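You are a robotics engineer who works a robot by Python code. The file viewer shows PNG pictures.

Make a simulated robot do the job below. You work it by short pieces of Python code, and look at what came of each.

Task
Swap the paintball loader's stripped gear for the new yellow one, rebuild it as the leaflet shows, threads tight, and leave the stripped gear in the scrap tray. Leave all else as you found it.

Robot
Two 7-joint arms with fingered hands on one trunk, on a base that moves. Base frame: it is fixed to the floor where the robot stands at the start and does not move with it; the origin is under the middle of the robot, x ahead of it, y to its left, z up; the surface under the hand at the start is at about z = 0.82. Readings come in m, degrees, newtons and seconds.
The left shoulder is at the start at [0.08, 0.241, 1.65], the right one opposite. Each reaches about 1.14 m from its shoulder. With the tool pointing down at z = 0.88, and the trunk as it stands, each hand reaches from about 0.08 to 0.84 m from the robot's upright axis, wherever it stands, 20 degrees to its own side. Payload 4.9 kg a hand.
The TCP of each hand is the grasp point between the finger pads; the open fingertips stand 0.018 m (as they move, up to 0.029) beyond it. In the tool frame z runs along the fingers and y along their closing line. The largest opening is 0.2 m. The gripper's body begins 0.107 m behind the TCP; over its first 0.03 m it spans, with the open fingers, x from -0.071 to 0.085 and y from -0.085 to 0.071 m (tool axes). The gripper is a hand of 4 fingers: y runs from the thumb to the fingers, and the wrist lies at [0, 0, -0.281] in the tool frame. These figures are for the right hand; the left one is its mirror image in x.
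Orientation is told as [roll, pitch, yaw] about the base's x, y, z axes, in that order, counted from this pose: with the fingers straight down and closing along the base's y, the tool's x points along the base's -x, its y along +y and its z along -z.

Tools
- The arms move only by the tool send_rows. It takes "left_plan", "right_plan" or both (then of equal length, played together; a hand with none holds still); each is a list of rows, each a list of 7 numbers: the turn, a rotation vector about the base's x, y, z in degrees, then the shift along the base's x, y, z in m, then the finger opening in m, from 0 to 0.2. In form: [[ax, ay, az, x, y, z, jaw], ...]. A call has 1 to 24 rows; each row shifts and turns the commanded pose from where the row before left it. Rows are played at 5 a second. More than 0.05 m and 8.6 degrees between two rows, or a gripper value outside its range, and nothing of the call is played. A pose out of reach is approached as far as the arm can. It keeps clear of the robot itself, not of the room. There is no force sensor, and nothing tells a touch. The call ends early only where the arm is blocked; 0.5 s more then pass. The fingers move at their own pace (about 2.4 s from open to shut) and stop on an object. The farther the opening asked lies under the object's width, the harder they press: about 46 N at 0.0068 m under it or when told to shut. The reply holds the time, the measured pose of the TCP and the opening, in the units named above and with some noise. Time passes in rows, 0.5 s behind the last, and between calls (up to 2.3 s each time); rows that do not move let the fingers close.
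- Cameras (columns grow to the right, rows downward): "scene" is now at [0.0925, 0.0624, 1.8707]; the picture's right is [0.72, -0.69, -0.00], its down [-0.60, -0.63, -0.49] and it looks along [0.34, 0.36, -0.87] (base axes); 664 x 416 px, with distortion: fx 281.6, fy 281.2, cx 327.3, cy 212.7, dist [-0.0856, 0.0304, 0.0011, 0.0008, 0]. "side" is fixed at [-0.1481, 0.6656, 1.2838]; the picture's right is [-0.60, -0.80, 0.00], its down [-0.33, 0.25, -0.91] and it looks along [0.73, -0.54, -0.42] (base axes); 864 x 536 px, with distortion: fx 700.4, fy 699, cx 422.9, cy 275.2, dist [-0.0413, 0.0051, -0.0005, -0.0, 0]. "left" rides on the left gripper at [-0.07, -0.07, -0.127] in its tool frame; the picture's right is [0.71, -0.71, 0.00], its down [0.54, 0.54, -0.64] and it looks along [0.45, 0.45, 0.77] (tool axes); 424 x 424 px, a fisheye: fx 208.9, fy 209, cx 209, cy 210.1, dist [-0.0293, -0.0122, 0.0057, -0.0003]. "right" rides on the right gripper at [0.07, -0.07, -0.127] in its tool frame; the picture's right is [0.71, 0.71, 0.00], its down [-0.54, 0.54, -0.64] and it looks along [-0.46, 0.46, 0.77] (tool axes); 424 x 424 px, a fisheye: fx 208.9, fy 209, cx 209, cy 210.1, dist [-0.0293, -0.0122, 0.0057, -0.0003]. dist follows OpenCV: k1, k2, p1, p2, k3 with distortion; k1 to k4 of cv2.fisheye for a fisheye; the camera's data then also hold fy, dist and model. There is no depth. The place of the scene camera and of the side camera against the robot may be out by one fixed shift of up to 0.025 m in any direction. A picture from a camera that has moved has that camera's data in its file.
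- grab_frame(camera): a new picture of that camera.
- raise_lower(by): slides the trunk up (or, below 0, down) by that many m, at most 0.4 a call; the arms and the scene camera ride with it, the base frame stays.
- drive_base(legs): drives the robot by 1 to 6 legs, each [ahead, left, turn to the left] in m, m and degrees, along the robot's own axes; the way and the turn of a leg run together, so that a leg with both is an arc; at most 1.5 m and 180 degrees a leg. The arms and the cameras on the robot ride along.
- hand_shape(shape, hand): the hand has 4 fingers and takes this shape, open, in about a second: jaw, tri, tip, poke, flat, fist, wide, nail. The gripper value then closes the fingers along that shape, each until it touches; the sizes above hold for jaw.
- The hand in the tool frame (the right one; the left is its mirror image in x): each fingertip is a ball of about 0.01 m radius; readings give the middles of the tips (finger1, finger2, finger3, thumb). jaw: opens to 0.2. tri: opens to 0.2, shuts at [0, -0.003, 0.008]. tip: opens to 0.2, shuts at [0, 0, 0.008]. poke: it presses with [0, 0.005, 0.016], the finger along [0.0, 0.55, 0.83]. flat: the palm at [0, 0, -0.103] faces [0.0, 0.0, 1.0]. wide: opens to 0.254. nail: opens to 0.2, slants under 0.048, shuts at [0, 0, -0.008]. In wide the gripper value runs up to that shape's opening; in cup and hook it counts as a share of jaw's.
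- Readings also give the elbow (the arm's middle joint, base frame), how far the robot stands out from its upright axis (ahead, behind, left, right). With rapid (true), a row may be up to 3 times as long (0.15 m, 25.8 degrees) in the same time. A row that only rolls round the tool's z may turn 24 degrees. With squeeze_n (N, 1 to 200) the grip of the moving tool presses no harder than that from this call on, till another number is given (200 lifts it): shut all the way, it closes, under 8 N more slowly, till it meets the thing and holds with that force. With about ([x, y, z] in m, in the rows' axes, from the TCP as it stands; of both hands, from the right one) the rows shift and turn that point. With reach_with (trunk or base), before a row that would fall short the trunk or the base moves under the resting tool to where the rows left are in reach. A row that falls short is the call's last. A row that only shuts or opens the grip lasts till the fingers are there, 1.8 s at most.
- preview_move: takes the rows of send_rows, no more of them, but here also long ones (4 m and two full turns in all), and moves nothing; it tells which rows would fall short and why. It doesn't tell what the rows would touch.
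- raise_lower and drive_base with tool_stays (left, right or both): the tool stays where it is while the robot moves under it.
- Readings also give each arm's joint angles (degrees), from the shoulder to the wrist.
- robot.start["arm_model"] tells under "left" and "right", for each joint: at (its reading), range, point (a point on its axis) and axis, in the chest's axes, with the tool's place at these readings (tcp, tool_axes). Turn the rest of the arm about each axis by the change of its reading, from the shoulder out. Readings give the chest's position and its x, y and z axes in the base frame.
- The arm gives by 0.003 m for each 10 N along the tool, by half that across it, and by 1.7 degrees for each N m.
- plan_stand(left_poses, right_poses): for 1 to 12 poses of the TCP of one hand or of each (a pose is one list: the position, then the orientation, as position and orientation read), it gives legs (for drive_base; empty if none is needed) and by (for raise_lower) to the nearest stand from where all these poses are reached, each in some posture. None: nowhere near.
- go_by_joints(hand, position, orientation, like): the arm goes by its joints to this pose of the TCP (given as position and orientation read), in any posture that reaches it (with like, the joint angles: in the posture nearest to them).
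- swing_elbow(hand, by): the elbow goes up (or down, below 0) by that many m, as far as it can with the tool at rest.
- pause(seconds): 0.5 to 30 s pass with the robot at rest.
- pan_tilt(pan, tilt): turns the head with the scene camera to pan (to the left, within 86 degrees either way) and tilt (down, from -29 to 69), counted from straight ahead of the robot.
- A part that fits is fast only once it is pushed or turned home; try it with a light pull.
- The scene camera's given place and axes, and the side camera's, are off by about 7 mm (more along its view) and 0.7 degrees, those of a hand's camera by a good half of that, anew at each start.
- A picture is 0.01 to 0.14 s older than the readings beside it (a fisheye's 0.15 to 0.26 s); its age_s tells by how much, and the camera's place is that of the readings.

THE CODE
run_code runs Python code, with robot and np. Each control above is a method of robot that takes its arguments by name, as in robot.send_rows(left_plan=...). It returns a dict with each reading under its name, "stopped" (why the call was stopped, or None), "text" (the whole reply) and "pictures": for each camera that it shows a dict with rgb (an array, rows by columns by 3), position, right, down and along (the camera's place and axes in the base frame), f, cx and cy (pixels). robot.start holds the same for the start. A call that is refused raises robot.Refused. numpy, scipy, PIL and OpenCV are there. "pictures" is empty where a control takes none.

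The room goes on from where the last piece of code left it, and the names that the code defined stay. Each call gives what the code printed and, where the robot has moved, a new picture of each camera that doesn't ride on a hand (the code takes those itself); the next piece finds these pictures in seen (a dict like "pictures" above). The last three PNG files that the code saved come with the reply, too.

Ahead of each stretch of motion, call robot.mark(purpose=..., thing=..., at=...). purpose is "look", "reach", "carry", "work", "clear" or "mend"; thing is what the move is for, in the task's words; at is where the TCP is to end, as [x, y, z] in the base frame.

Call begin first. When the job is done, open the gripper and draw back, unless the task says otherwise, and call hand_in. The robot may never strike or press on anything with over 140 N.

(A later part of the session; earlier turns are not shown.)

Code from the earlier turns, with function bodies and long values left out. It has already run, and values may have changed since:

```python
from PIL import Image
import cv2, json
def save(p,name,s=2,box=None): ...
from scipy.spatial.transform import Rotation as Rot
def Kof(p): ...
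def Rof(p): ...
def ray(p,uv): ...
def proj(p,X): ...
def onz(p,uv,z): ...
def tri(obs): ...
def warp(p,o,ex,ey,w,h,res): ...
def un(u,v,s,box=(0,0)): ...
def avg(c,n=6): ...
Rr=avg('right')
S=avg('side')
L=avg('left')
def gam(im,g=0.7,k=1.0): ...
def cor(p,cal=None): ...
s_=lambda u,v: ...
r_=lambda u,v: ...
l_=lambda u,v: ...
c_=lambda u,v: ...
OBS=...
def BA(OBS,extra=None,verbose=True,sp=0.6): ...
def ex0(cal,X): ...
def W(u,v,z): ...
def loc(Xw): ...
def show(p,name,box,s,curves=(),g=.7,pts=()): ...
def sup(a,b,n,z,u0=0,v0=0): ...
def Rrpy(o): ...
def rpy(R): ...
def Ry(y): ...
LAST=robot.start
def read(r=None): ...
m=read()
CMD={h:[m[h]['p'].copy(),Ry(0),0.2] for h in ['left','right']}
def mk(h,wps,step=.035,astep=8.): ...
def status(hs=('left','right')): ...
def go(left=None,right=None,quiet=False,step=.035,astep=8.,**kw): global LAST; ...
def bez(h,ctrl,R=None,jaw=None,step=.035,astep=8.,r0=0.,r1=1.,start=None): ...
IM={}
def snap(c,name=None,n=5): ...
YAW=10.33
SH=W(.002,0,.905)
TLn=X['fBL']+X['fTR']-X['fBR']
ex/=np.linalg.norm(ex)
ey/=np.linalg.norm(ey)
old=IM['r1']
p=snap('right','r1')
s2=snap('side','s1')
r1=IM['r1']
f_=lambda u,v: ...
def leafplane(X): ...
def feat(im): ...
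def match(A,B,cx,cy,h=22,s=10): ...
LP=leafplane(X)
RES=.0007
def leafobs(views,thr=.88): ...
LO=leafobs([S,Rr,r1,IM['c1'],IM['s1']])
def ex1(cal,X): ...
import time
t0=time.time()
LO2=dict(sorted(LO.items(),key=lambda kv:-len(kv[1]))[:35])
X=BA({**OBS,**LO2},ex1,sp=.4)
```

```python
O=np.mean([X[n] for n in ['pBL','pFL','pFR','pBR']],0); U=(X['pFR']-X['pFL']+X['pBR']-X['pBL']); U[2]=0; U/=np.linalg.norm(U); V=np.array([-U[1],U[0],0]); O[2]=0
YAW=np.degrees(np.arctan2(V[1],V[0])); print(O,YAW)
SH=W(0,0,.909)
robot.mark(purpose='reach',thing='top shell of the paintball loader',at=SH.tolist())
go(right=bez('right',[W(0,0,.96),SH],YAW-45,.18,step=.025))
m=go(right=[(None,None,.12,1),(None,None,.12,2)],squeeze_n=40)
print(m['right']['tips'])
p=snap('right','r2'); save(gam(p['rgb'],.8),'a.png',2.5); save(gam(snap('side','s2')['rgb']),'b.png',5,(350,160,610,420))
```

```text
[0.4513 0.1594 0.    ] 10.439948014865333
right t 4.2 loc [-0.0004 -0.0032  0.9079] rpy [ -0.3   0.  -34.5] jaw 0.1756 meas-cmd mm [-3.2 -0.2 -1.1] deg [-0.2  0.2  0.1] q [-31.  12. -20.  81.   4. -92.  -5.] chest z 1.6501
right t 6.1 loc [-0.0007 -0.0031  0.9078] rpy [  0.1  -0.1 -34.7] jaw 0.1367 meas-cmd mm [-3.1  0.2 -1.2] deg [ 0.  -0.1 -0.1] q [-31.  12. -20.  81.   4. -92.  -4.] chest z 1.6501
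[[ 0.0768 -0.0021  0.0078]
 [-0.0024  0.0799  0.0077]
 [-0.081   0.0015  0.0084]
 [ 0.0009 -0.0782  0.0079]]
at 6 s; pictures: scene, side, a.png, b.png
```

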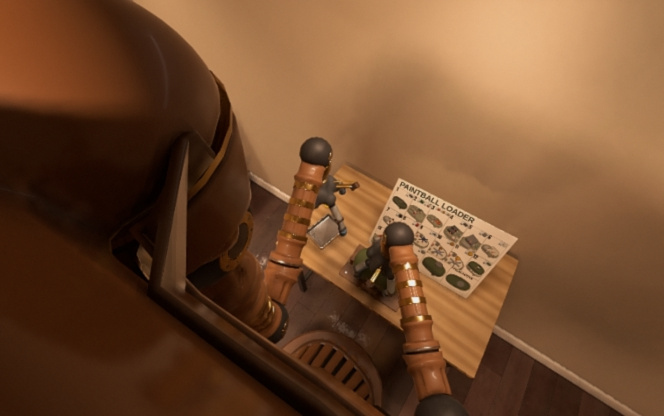

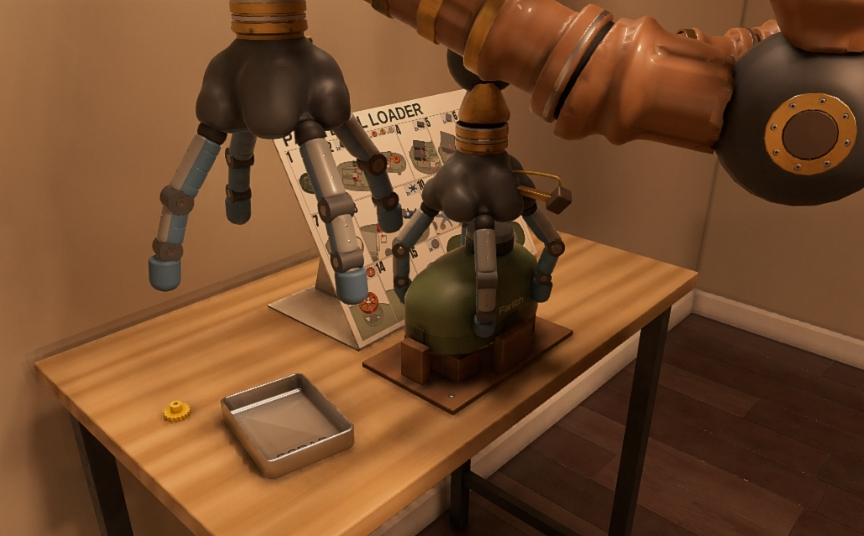

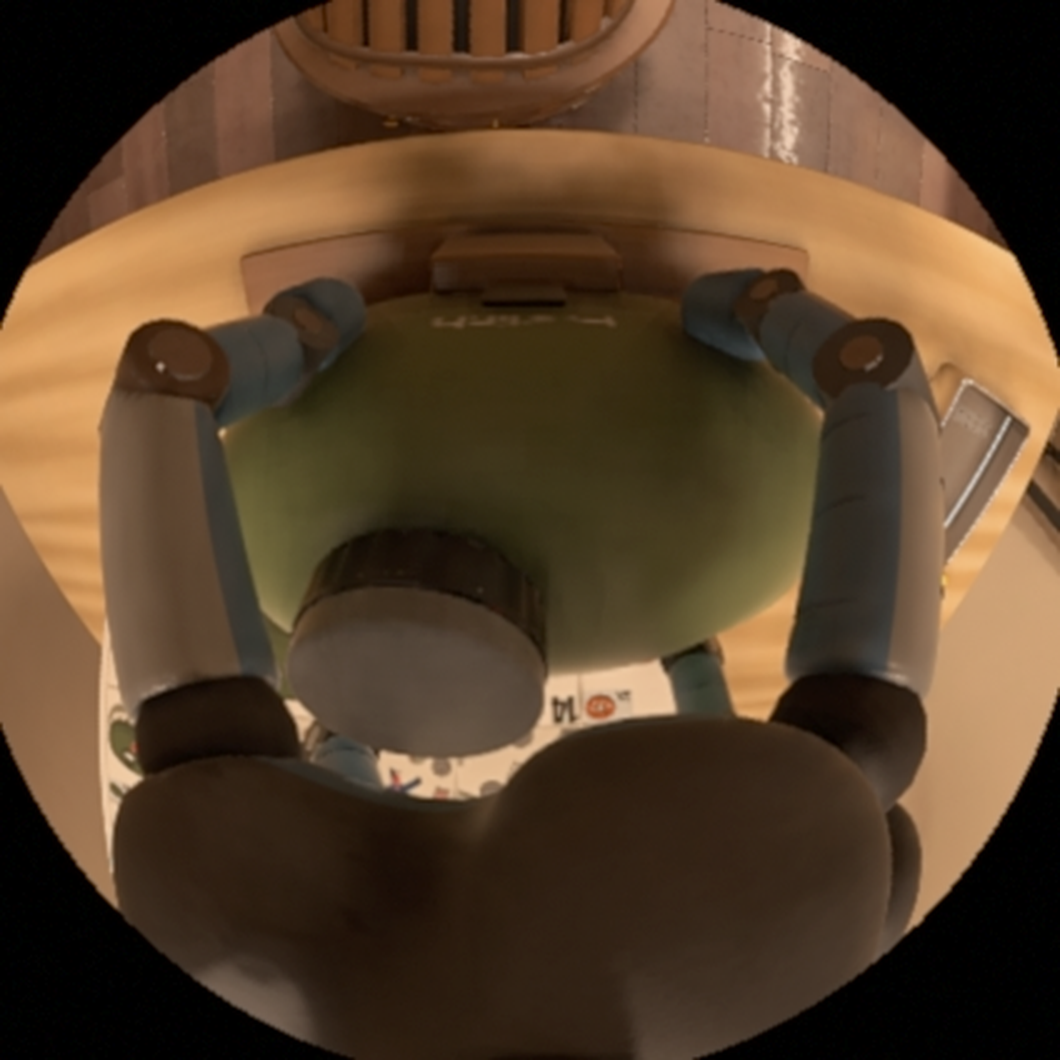

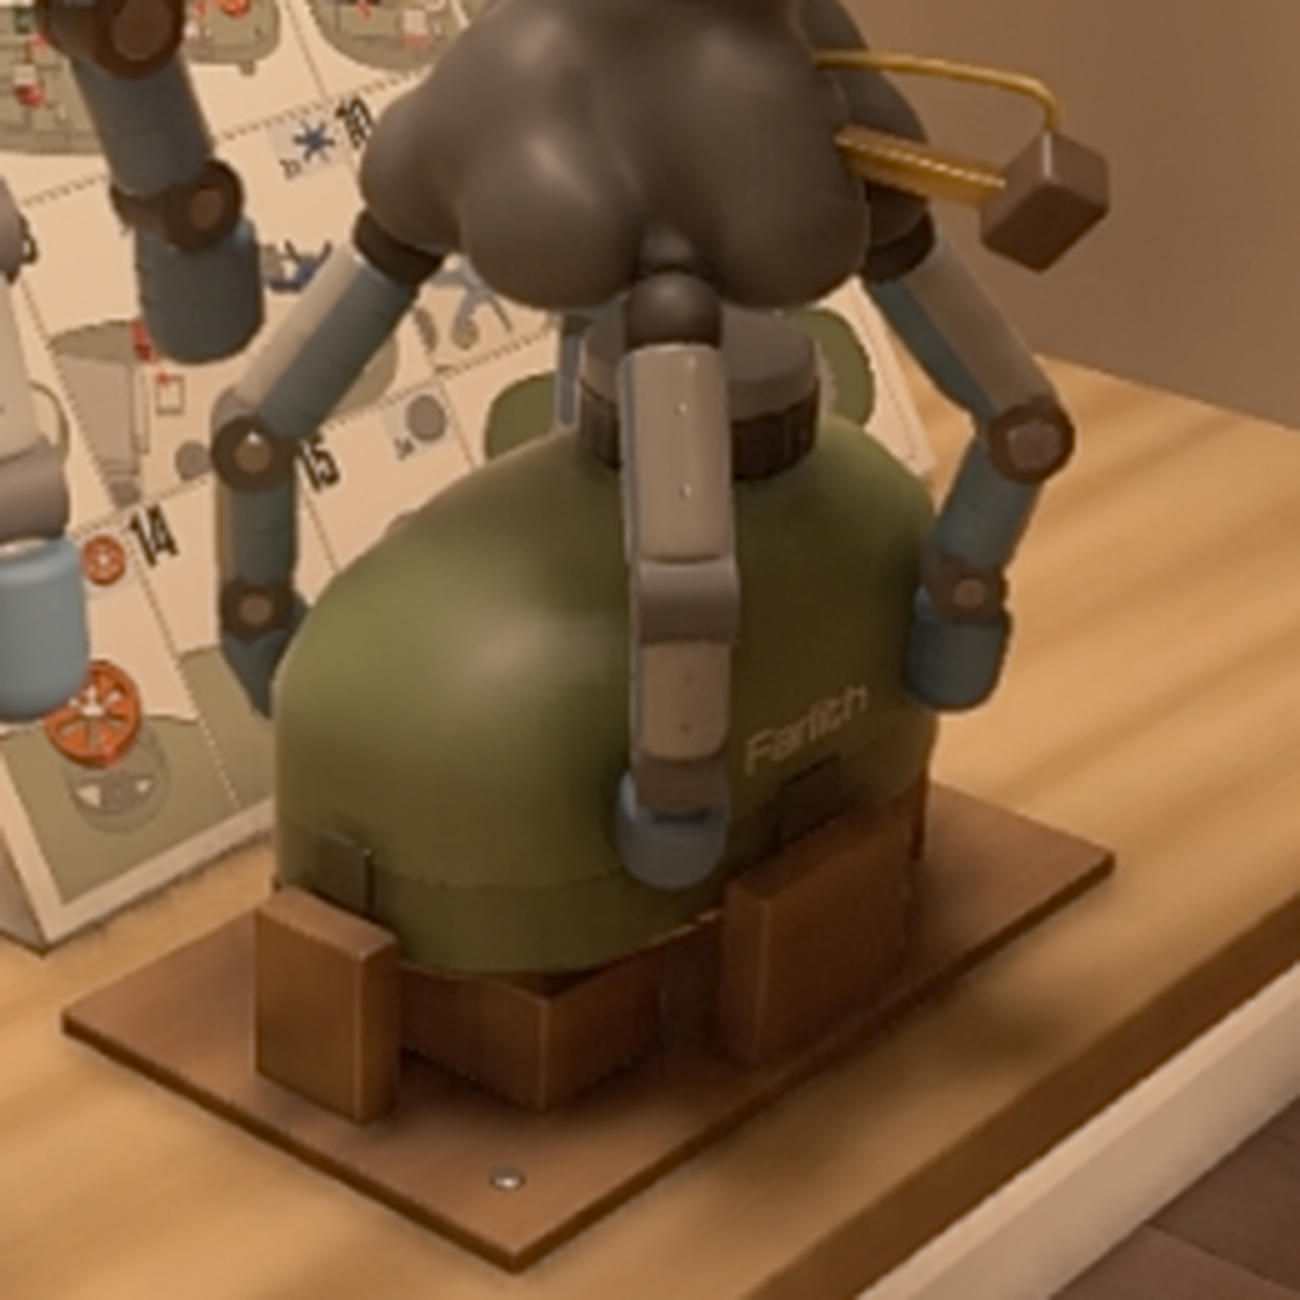

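```python
LOG=[]
def camtcp(p):
    h=p['cam']; s=1 if h=='right' else -1
    Rm=np.array([[.7071,-.5417*s,-.4545*s],[.7071*s,.5417,.4545],[0,-.6428,.7660]]); u,_,vt=np.linalg.svd(Rm); Rm=u@vt
    R=Rof(p)@Rm.T; return p['position']-R@np.array([.0707*s,-.0707,-.127]),R
a,b=camtcp(IM['r2']); print(loc(a),rpy(b))
SHELL_HOME=dict(cmd=[CMD['right'][0].copy(),CMD['right'][1].copy()],meas=read()['right'],cam=IM['r2'])
robot.mark(purpose='work',thing='top shell: pull it off its snaps',at=(CMD['right'][0]+[0,0,.012]).tolist())
m=go(right=[(CMD['right'][0]+[0,0,.008],None,None,4)])
print(m['right']['tips'])
p=snap('right'); a,b=camtcp(p); print(loc(a),rpy(b)); save(gam(snap('side')['rgb']),'b.png',5,(350,160,610,420))
```

```text
[ 0.0008 -0.0016  0.9106] [ -0.0603  -0.1187 -34.7663]
right t 7.2 loc [-0.0004 -0.0014  0.9143] rpy [  0.1   0.3 -34.5] jaw 0.1368 meas-cmd mm [-1.4  0.2 -2.7] deg [0.3 0.2 0.1] q [-31.  12. -20.  82.   4. -92.  -5.] chest z 1.65
[[ 0.0768 -0.0021  0.0078]
 [-0.0024  0.0799  0.0077]
 [-0.081   0.0015  0.0084]
 [ 0.0009 -0.0782  0.0079]]
[ 0.0007 -0.0003  0.915 ] [  0.1781   0.3157 -34.6704]
at 7 s; pictures: scene, side, b.png
```

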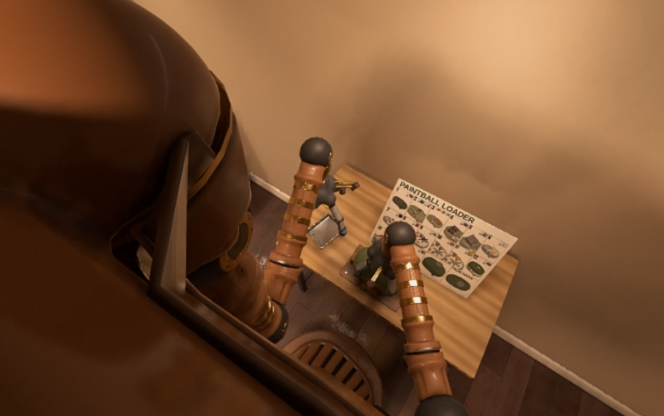

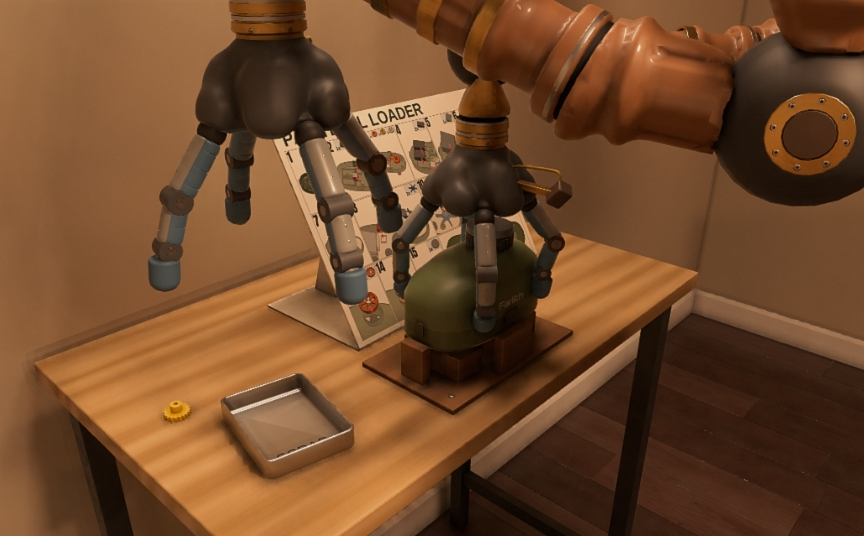

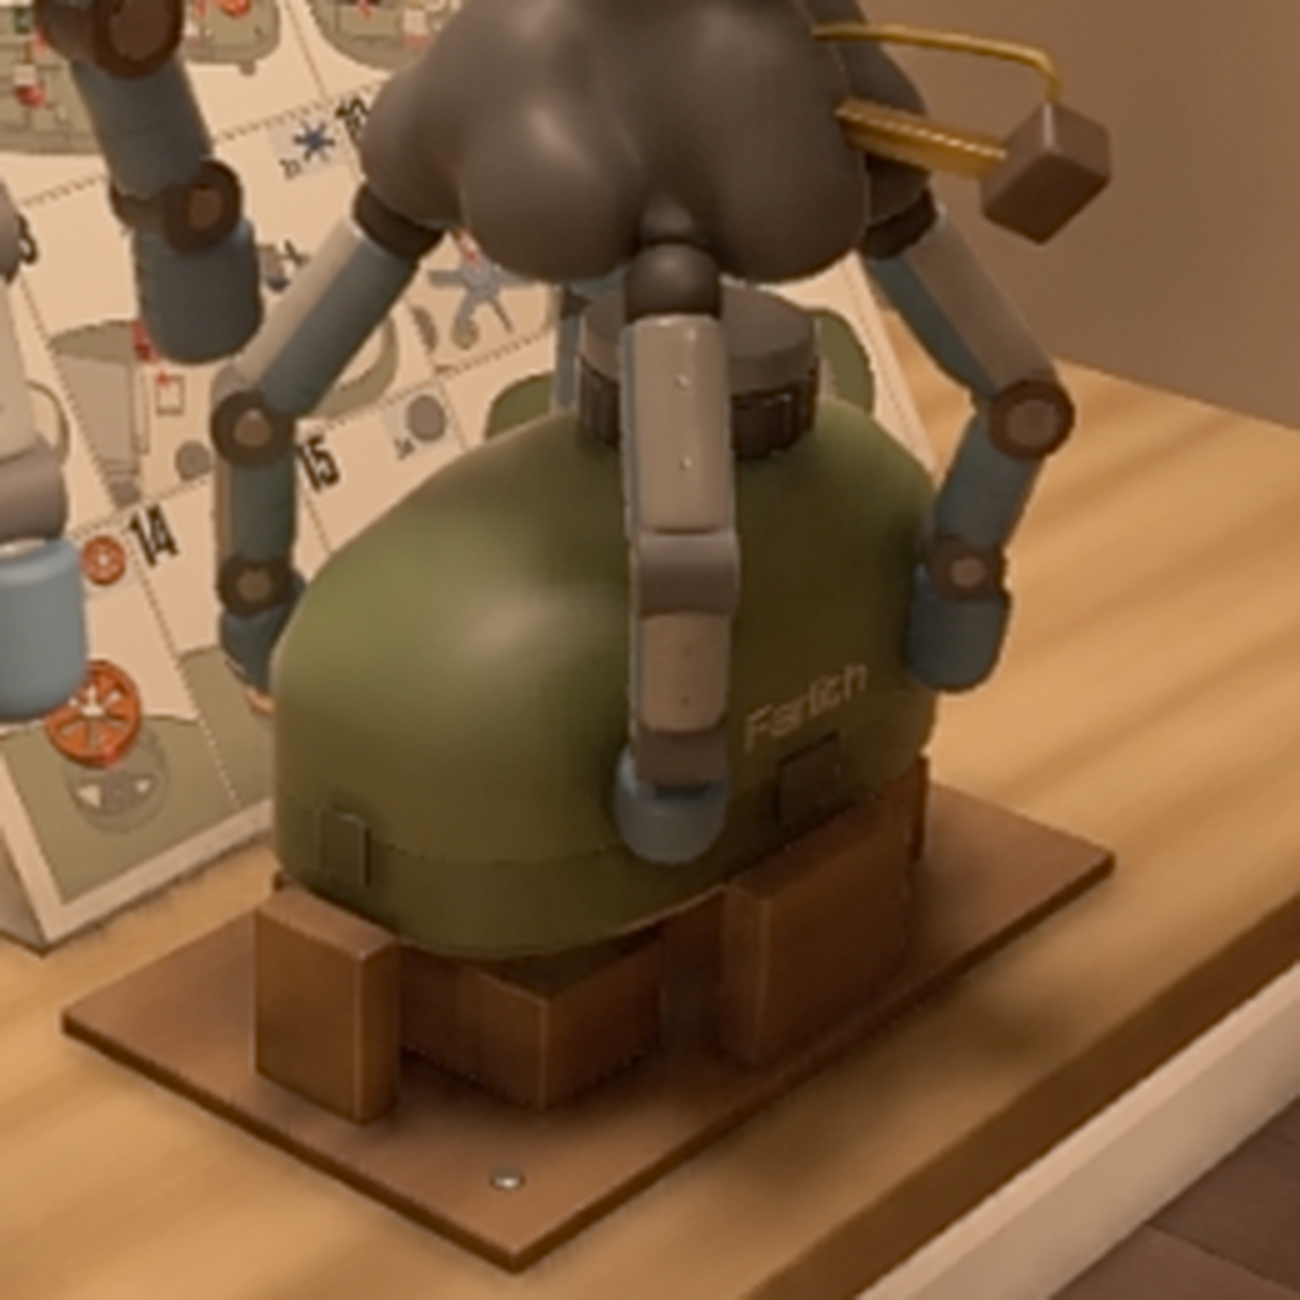

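```python
robot.mark(purpose='mend',thing='paintball loader: set it back in its cradle',at=SHELL_HOME['cmd'][0].tolist())
m=go(right=[(SHELL_HOME['cmd'][0],None,None,3)])
p=snap('right'); a,b=camtcp(p); print(loc(a),rpy(b))
robot.mark(purpose='reach',thing='base of the paintball loader, to hold it down',at=W(-.09,-.047,.874).tolist())
def shape(h,s):
    global LAST
    LAST=robot.hand_shape(shape=s,hand=h); m=read(); print(m[h]['tips'],m[h]['jaw']); return m
m=shape('left','poke'); status()
save(gam(snap('side','s3')['rgb']),'b.png',3,(130,0,610,420)); save(snap('left')['rgb'],'a.png',2)
```

```text
right t 8.1 loc [-0.0002 -0.0006  0.9087] rpy [ -0.2  -0.1 -34.6] jaw 0.1367 meas-cmd mm [-0.6  0.1 -0.3] deg [-0.2  0.  -0. ] q [-31.  12. -20.  81.   4. -92.  -5.] chest z 1.6499
[-0.0006 -0.0008  0.9093] [ -0.1683  -0.1552 -34.5087]
[[-0.0323 -0.0008 -0.0352]
 [-0.0004  0.032  -0.0366]
 [ 0.0316 -0.0012 -0.0345]
 [ 0.0003  0.0034  0.0057]] 0.0001
left t 9.7 loc [-0.2704  0.0047  1.0506] rpy [-0.   0.2 -0.1] jaw 0.0001 meas-cmd mm [ 0.2  0.2 -0.1] deg [ 0.   0.2 -0.1] q [  27.   -8.    2.  122.    0. -114.   61.] chest z 1.6499
right t 9.7 loc [-0.0001 -0.0006  0.9086] rpy [ -0.1  -0.1 -34.5] jaw 0.1367 meas-cmd mm [-0.6 -0.  -0.4] deg [-0.1 -0.   0.1] q [-31.  12. -20.  81.   4. -92.  -5.] chest z 1.6499
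at 10 s; pictures: scene, side, b.png, a.png
```

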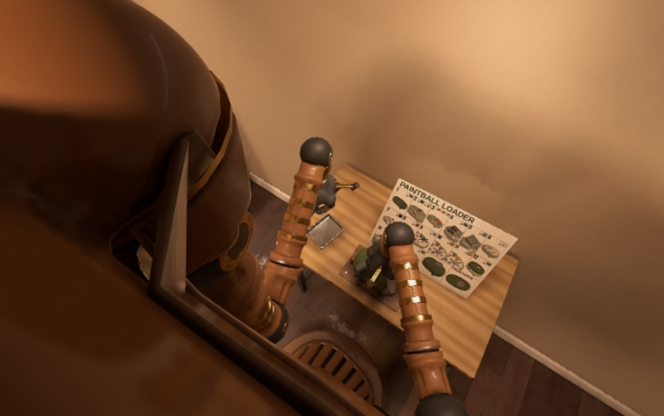

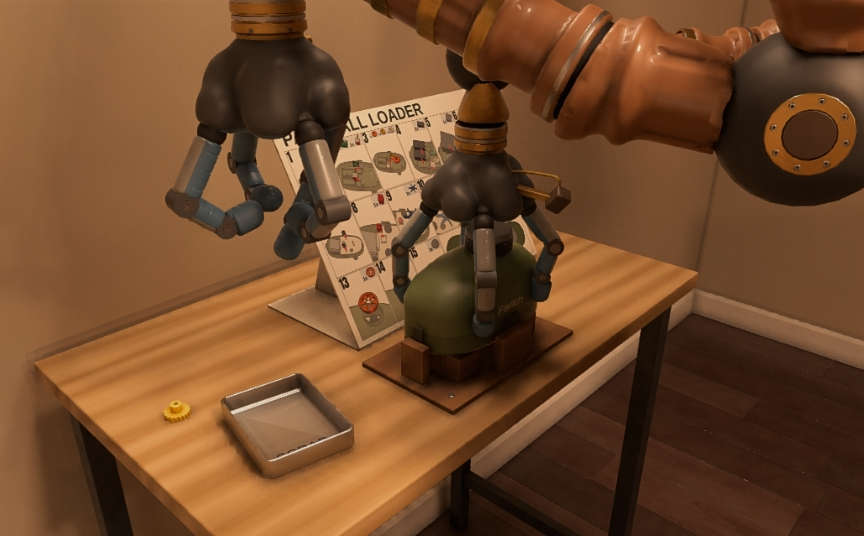

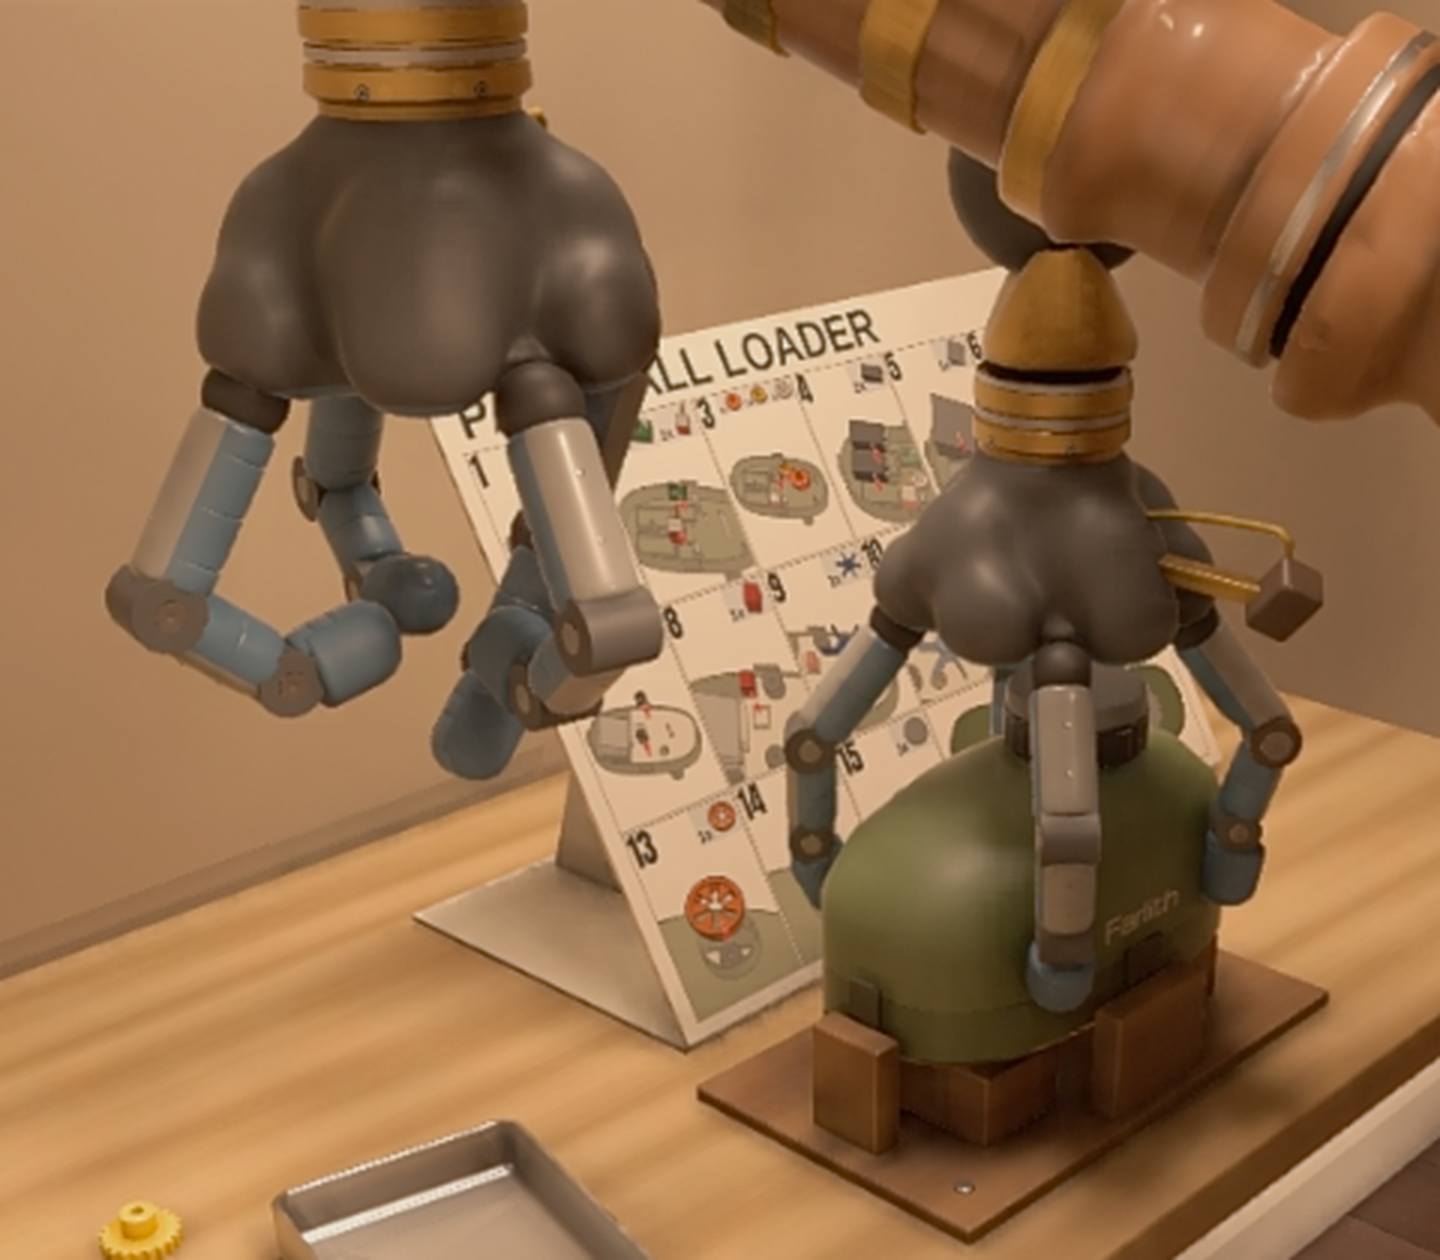

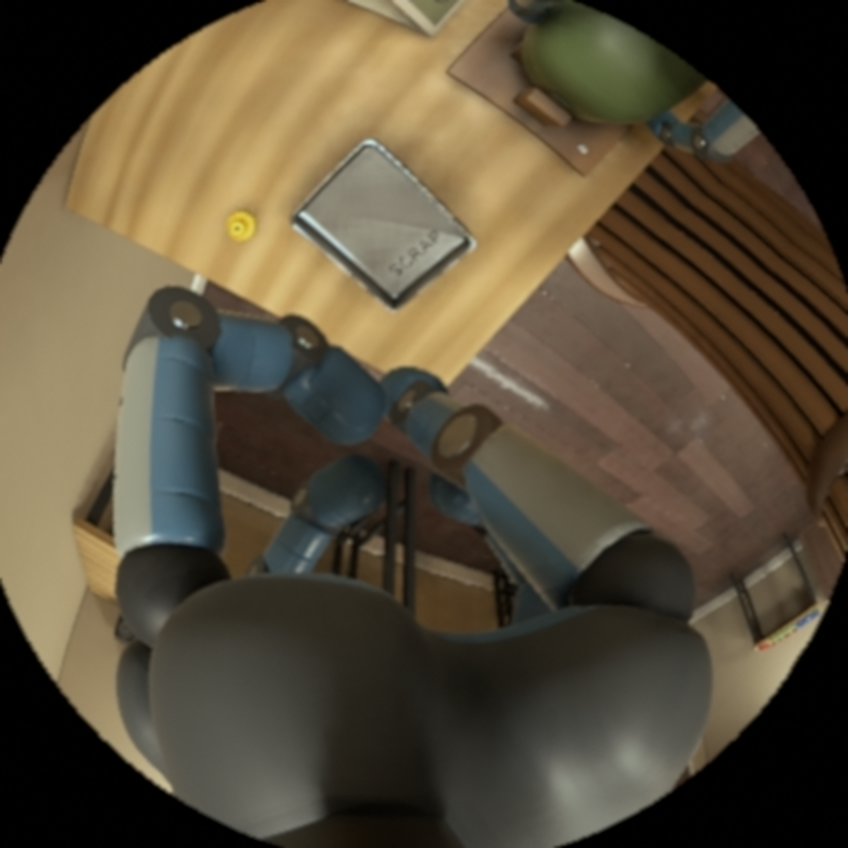

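```python
CMD['left'][2]=0.0
A_,B_,N_=.0985,.0555,2.5
cur=[sup(A_,B_,N_,.887),sup(A_,B_,N_,.8625)]
hd=.8*U+.6*V; be=np.radians(30)
zt=hd*np.cos(be)-np.array([0,0,1])*np.sin(be); yt=hd*np.sin(be)+np.array([0,0,1])*np.cos(be); RP=np.array([np.cross(yt,zt),yt,zt]).T
tipoff=np.array([0.0003,.0034,.0057]); TIP=W(-.096,-.039,.874)
PK=TIP-RP@tipoff
show(IM['s3'],'a.png',(350,205,590,425),6,cur,.6,pts=[TIP,W(-.088,-.033,.874)]); show(L,'b.png',(210,0,370,100),7,cur,pts=[TIP])
print(rpy(RP),PK)
wp=bez('left',[W(-.25,-.12,1.03),PK-.10*hd+[0,0,.02],PK-.025*hd],RP,r1=.85)
rows,ps=mk('left',wp); print(len(rows)); print(robot.preview_move(left_plan=rows[:24])['text'])
```

```text
[  60.       -0.     -132.6902] [0.3905 0.2511 0.8739]
26
every row is in reach
left fingertips at the last pose, as now bent (base frame): [[0.317, 0.272, 0.898], [0.35, 0.285, 0.926], [0.361, 0.319, 0.898], [0.366, 0.27, 0.88]]
at 10 s; pictures: scene, side, a.png, b.png
```

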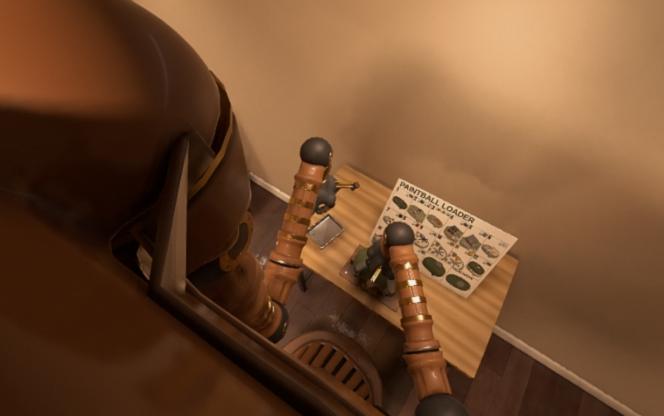

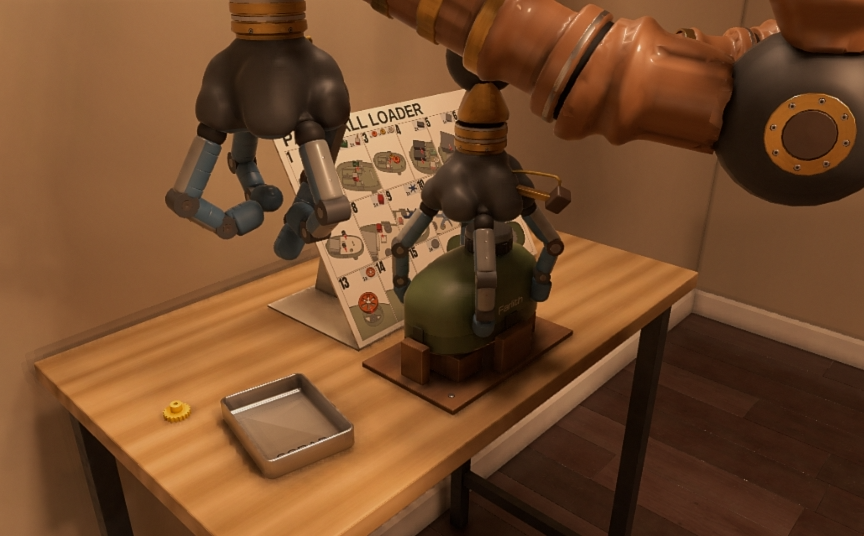

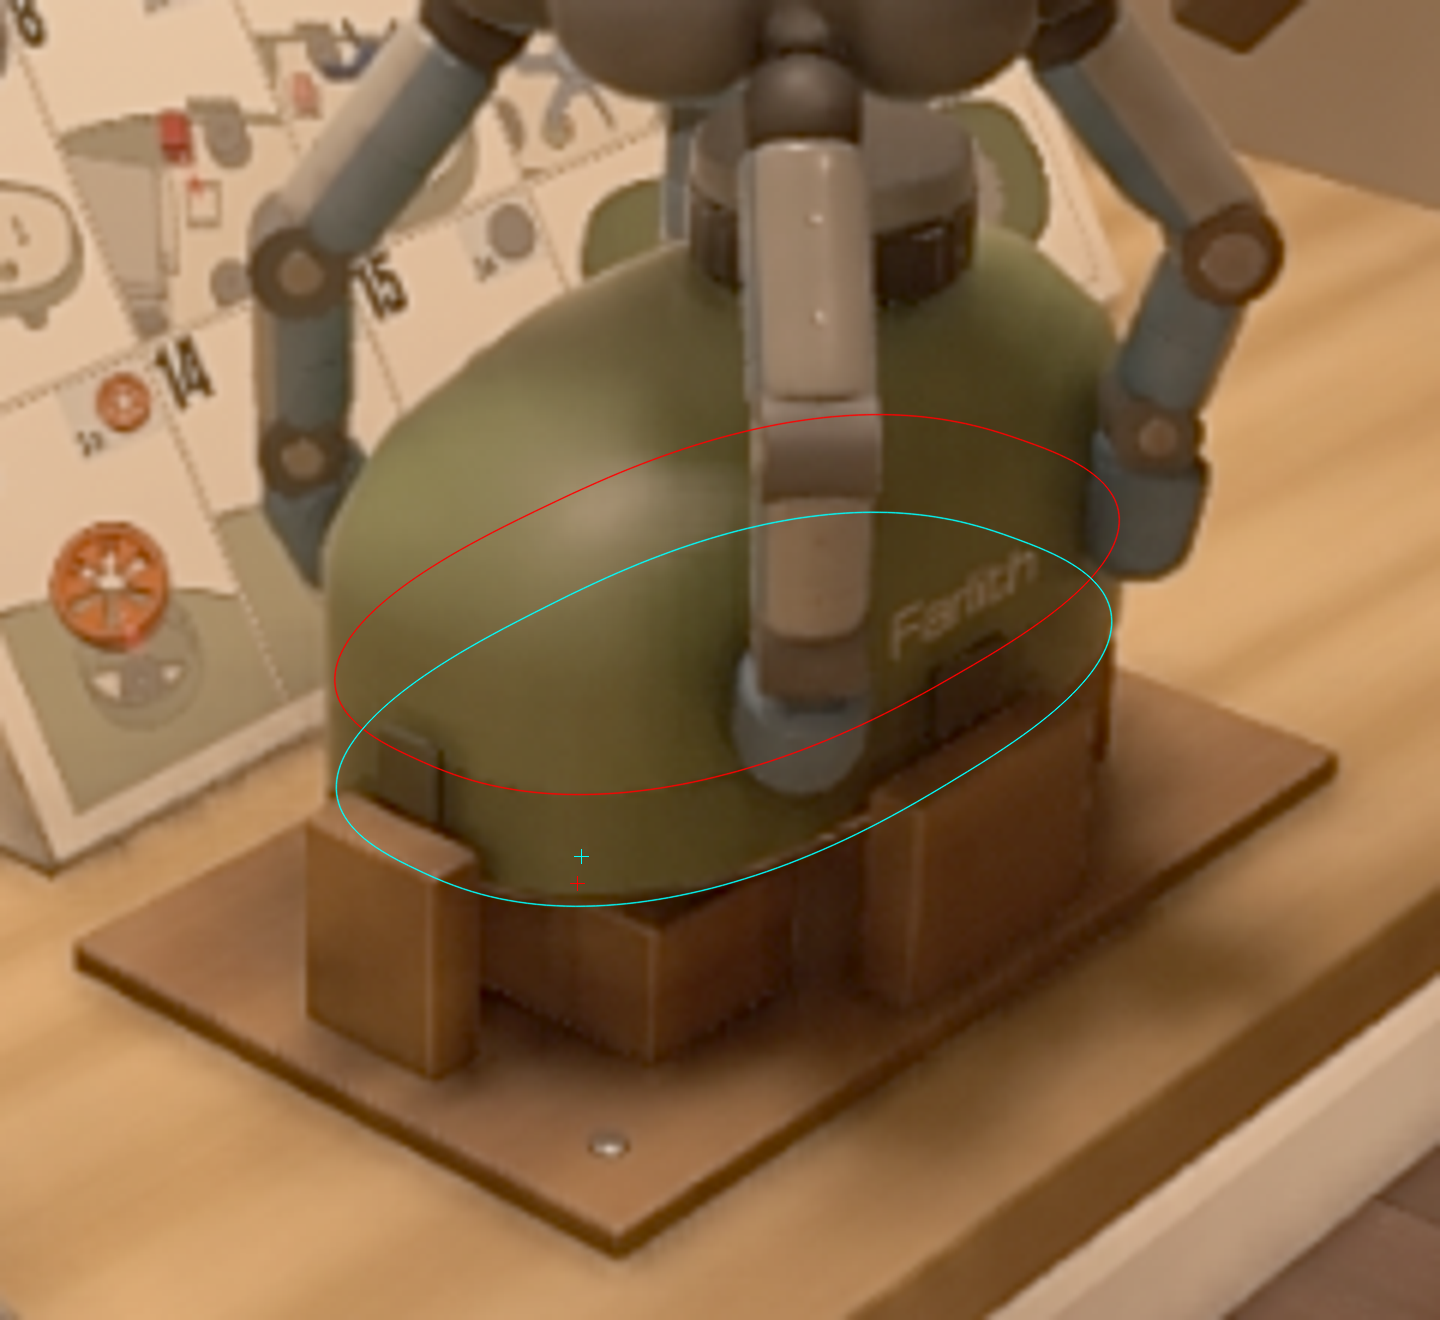

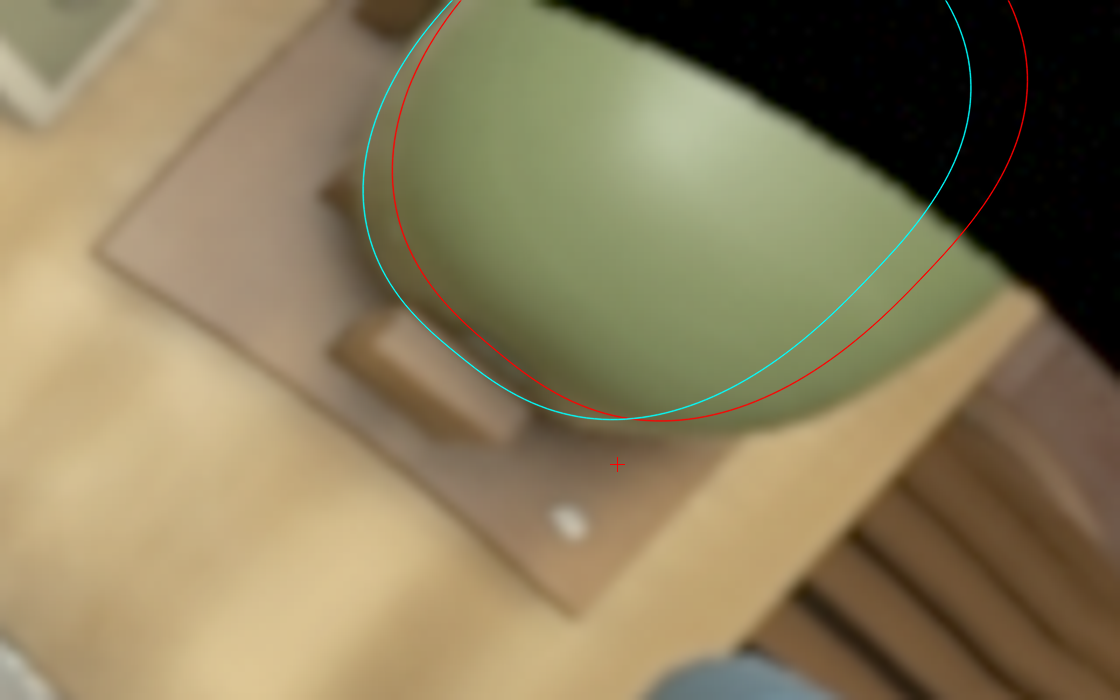

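```python
TIP=W(-.097,-.040,.876); PK=TIP-RP@tipoff
robot.mark(purpose='reach',thing='base of the paintball loader, to hold it down',at=PK.tolist())
wp=bez('left',[W(-.25,-.12,1.03),PK-.10*hd+[0,0,.02],PK-.015*hd],RP,r1=.93)
print(len(wp)); m=go(left=wp)
p=snap('left','l4'); a,b=camtcp(p); print(loc(a),rpy(b))
show(p,'a.png',(0,0,424,424),2.5,[sup(.1,.056,2.6,.888),sup(.1,.056,2.6,.866)],pts=[X['sFL'],X['pFL'],X['lb2'],X['lb3']])
show(snap('right','r4'),'c.png',(0,0,424,424),2.5,[sup(.1,.056,2.6,.888),sup(.1,.056,2.6,.866)],pts=[X['sFL'],X['pFL'],X['pFR']])
save(gam(snap('side','s4')['rgb']),'b.png',4,(330,160,630,440))
```

```text
24
left t 16.1 loc [-0.1136 -0.0563  0.8778] rpy [  60.2   -0.2 -132.6] jaw 0.0001 meas-cmd mm [-2.9 -1.   1.9] deg [-0.3 -0.   0.1] q [ -32.  -39.   28.   90.  104.  -38. -108.] chest z 1.6487
[-0.1114 -0.0539  0.8764] [  60.1218   -0.0115 -132.5986]
at 16 s; pictures: scene, side, a.png, c.png, b.png
```

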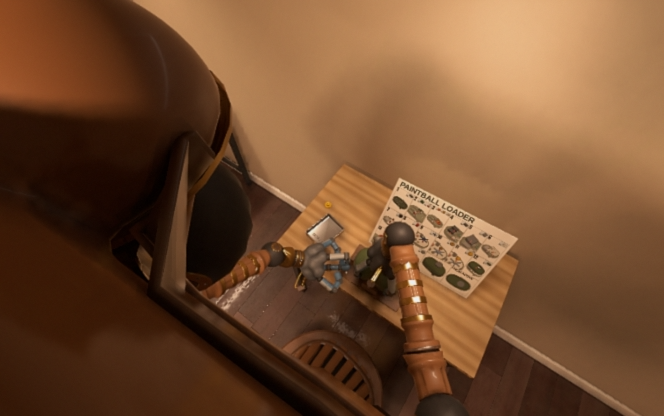

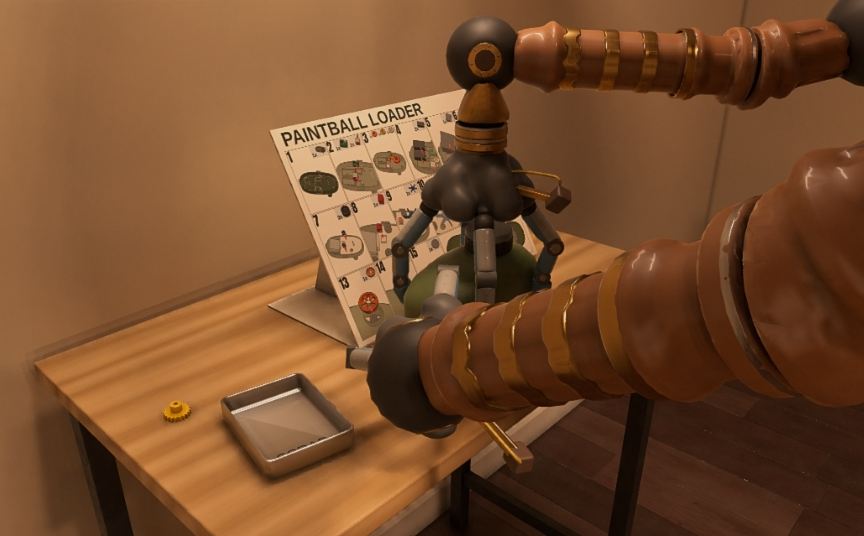

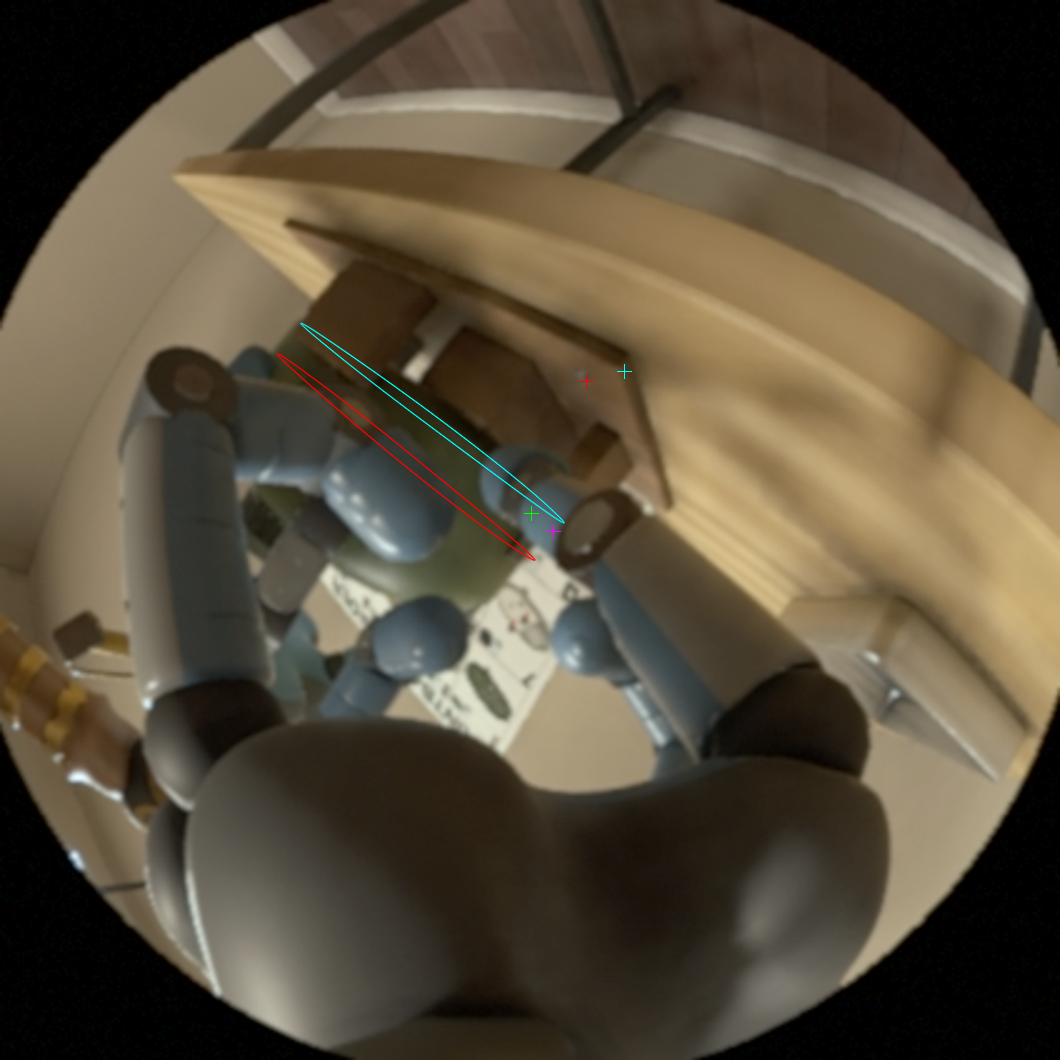

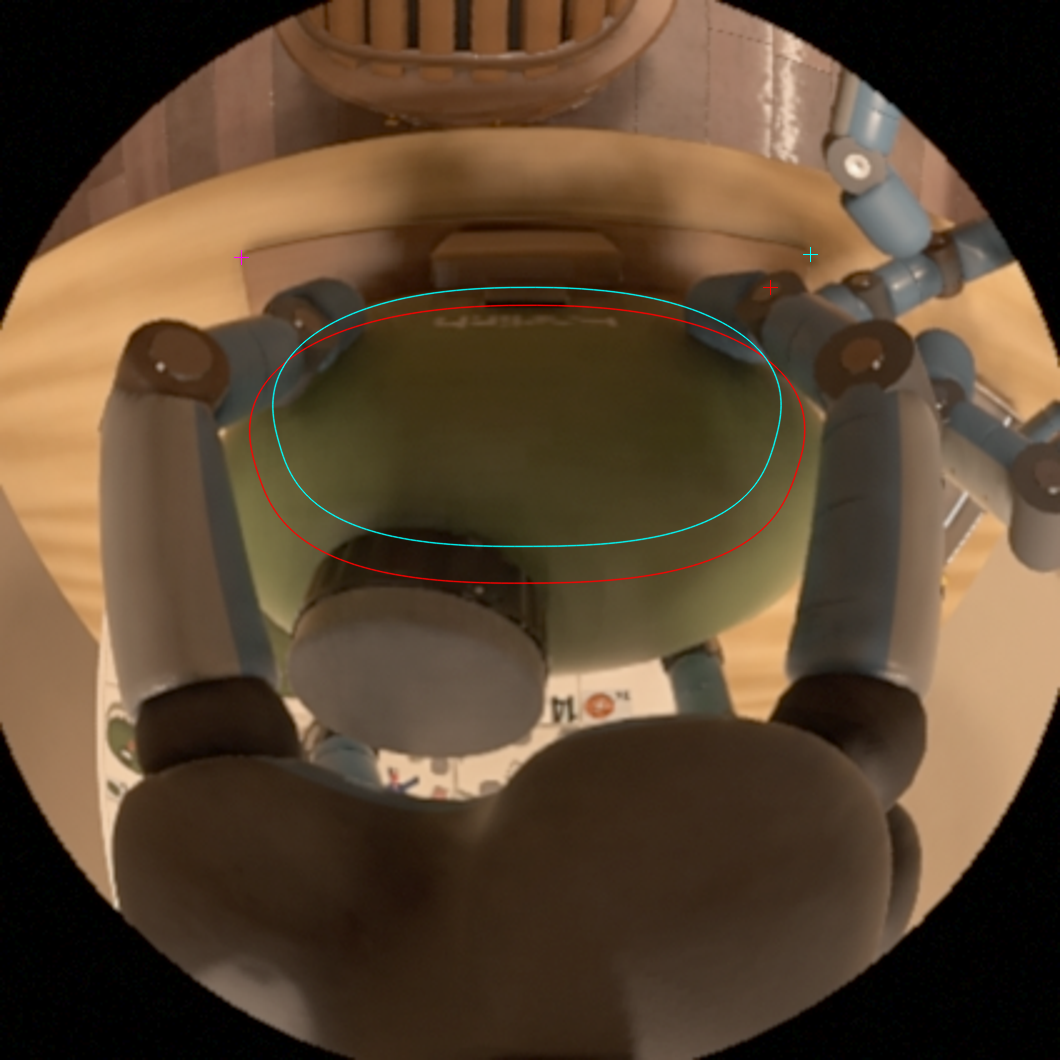

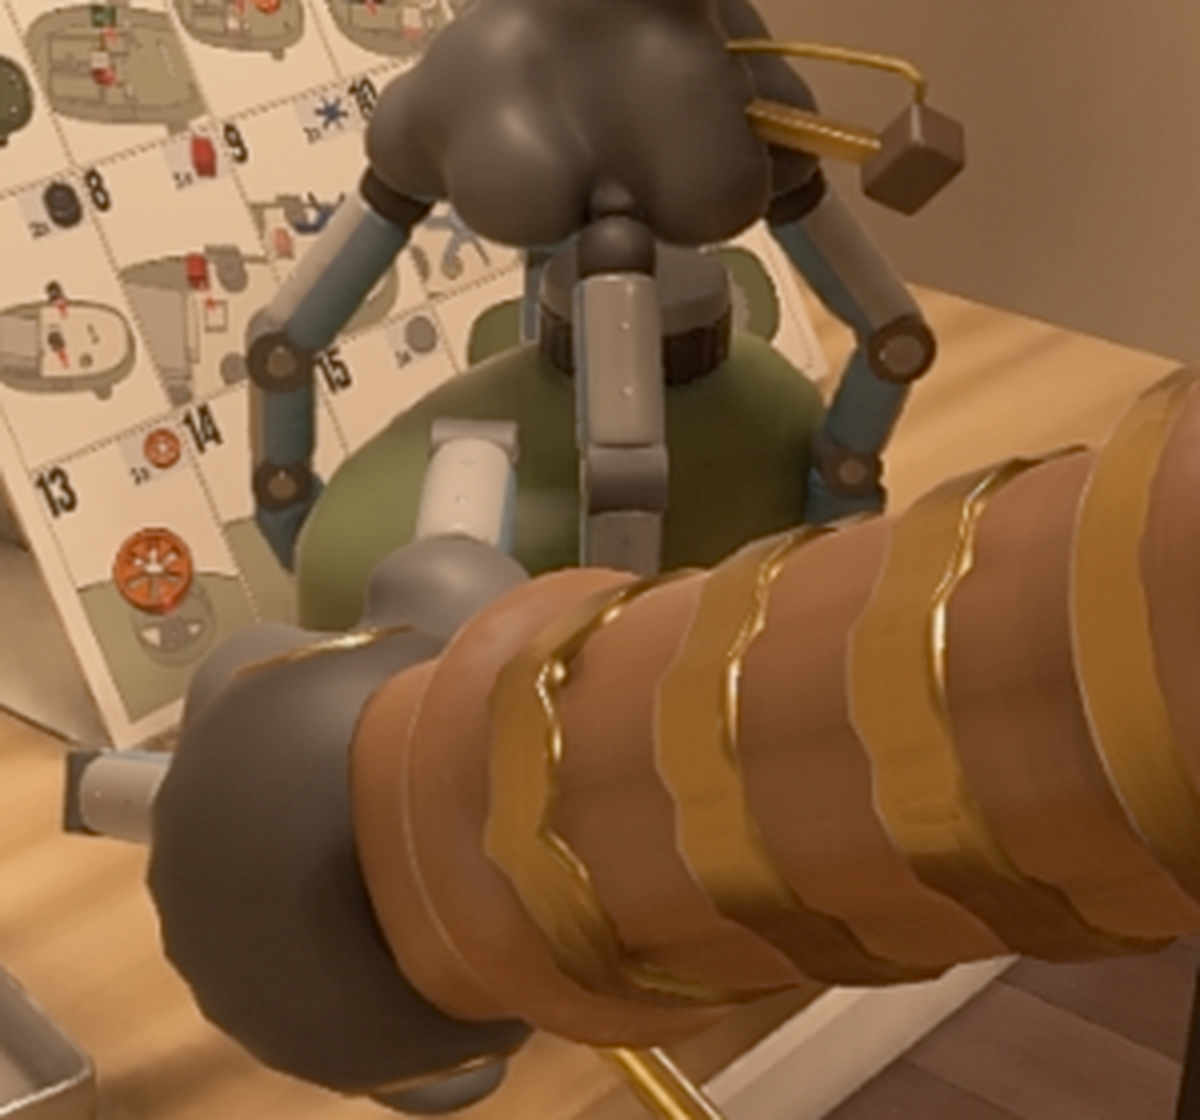

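```python
print(LAST['left_elbow'])
robot.mark(purpose='work',thing='base of the paintball loader: hold it in its cradle',at=PK.tolist())
m=go(left=[(PK,None,None,3),(PK+.008*hd,None,None,3)])
print(m['left']['tips'][3], 'give along push mm',(m['left']['p']-CMD['left'][0])@hd*1e3); status(['right'])
p=snap('left','l5'); a,b=camtcp(p); print(loc(a),rpy(b),(a-CMD['left'][0])@hd*1e3)
show(p,'a.png',(60,60,320,320),4,[sup(.1,.056,2.6,.888),sup(.1,.056,2.6,.866)],pts=[X['sFL'],X['pFL'],X['lb2'],X['lb3']])
save(gam(snap('right','r5')['rgb']),'b.png',2.5)
```

```text
[-0.1215, 0.3914, 1.2799]
left t 17.4 loc [-0.0986 -0.0444  0.8778] rpy [  59.9   -0.1 -132.5] jaw 0.0001 meas-cmd mm [-5.4  1.9  1.9] deg [-0.   0.1  0.2] q [ -33.  -38.   28.   90.  102.  -36. -105.] chest z 1.6495
[ 0.0004 -0.0014  0.0078] give along push mm -5.257328022467451
right t 17.4 loc [ 0.     -0.0007  0.9086] rpy [ -0.1   0.  -34.3] jaw 0.1370 meas-cmd mm [-0.6 -0.1 -0.4] deg [-0.1  0.1  0.3] q [-31.  12. -20.  80.   4. -92.  -5.] chest z 1.6495
[-0.0962 -0.0429  0.877 ] [  59.9363   -0.1442 -132.5858] -2.4768107669539328
at 17 s; pictures: scene, side, a.png, b.png
```

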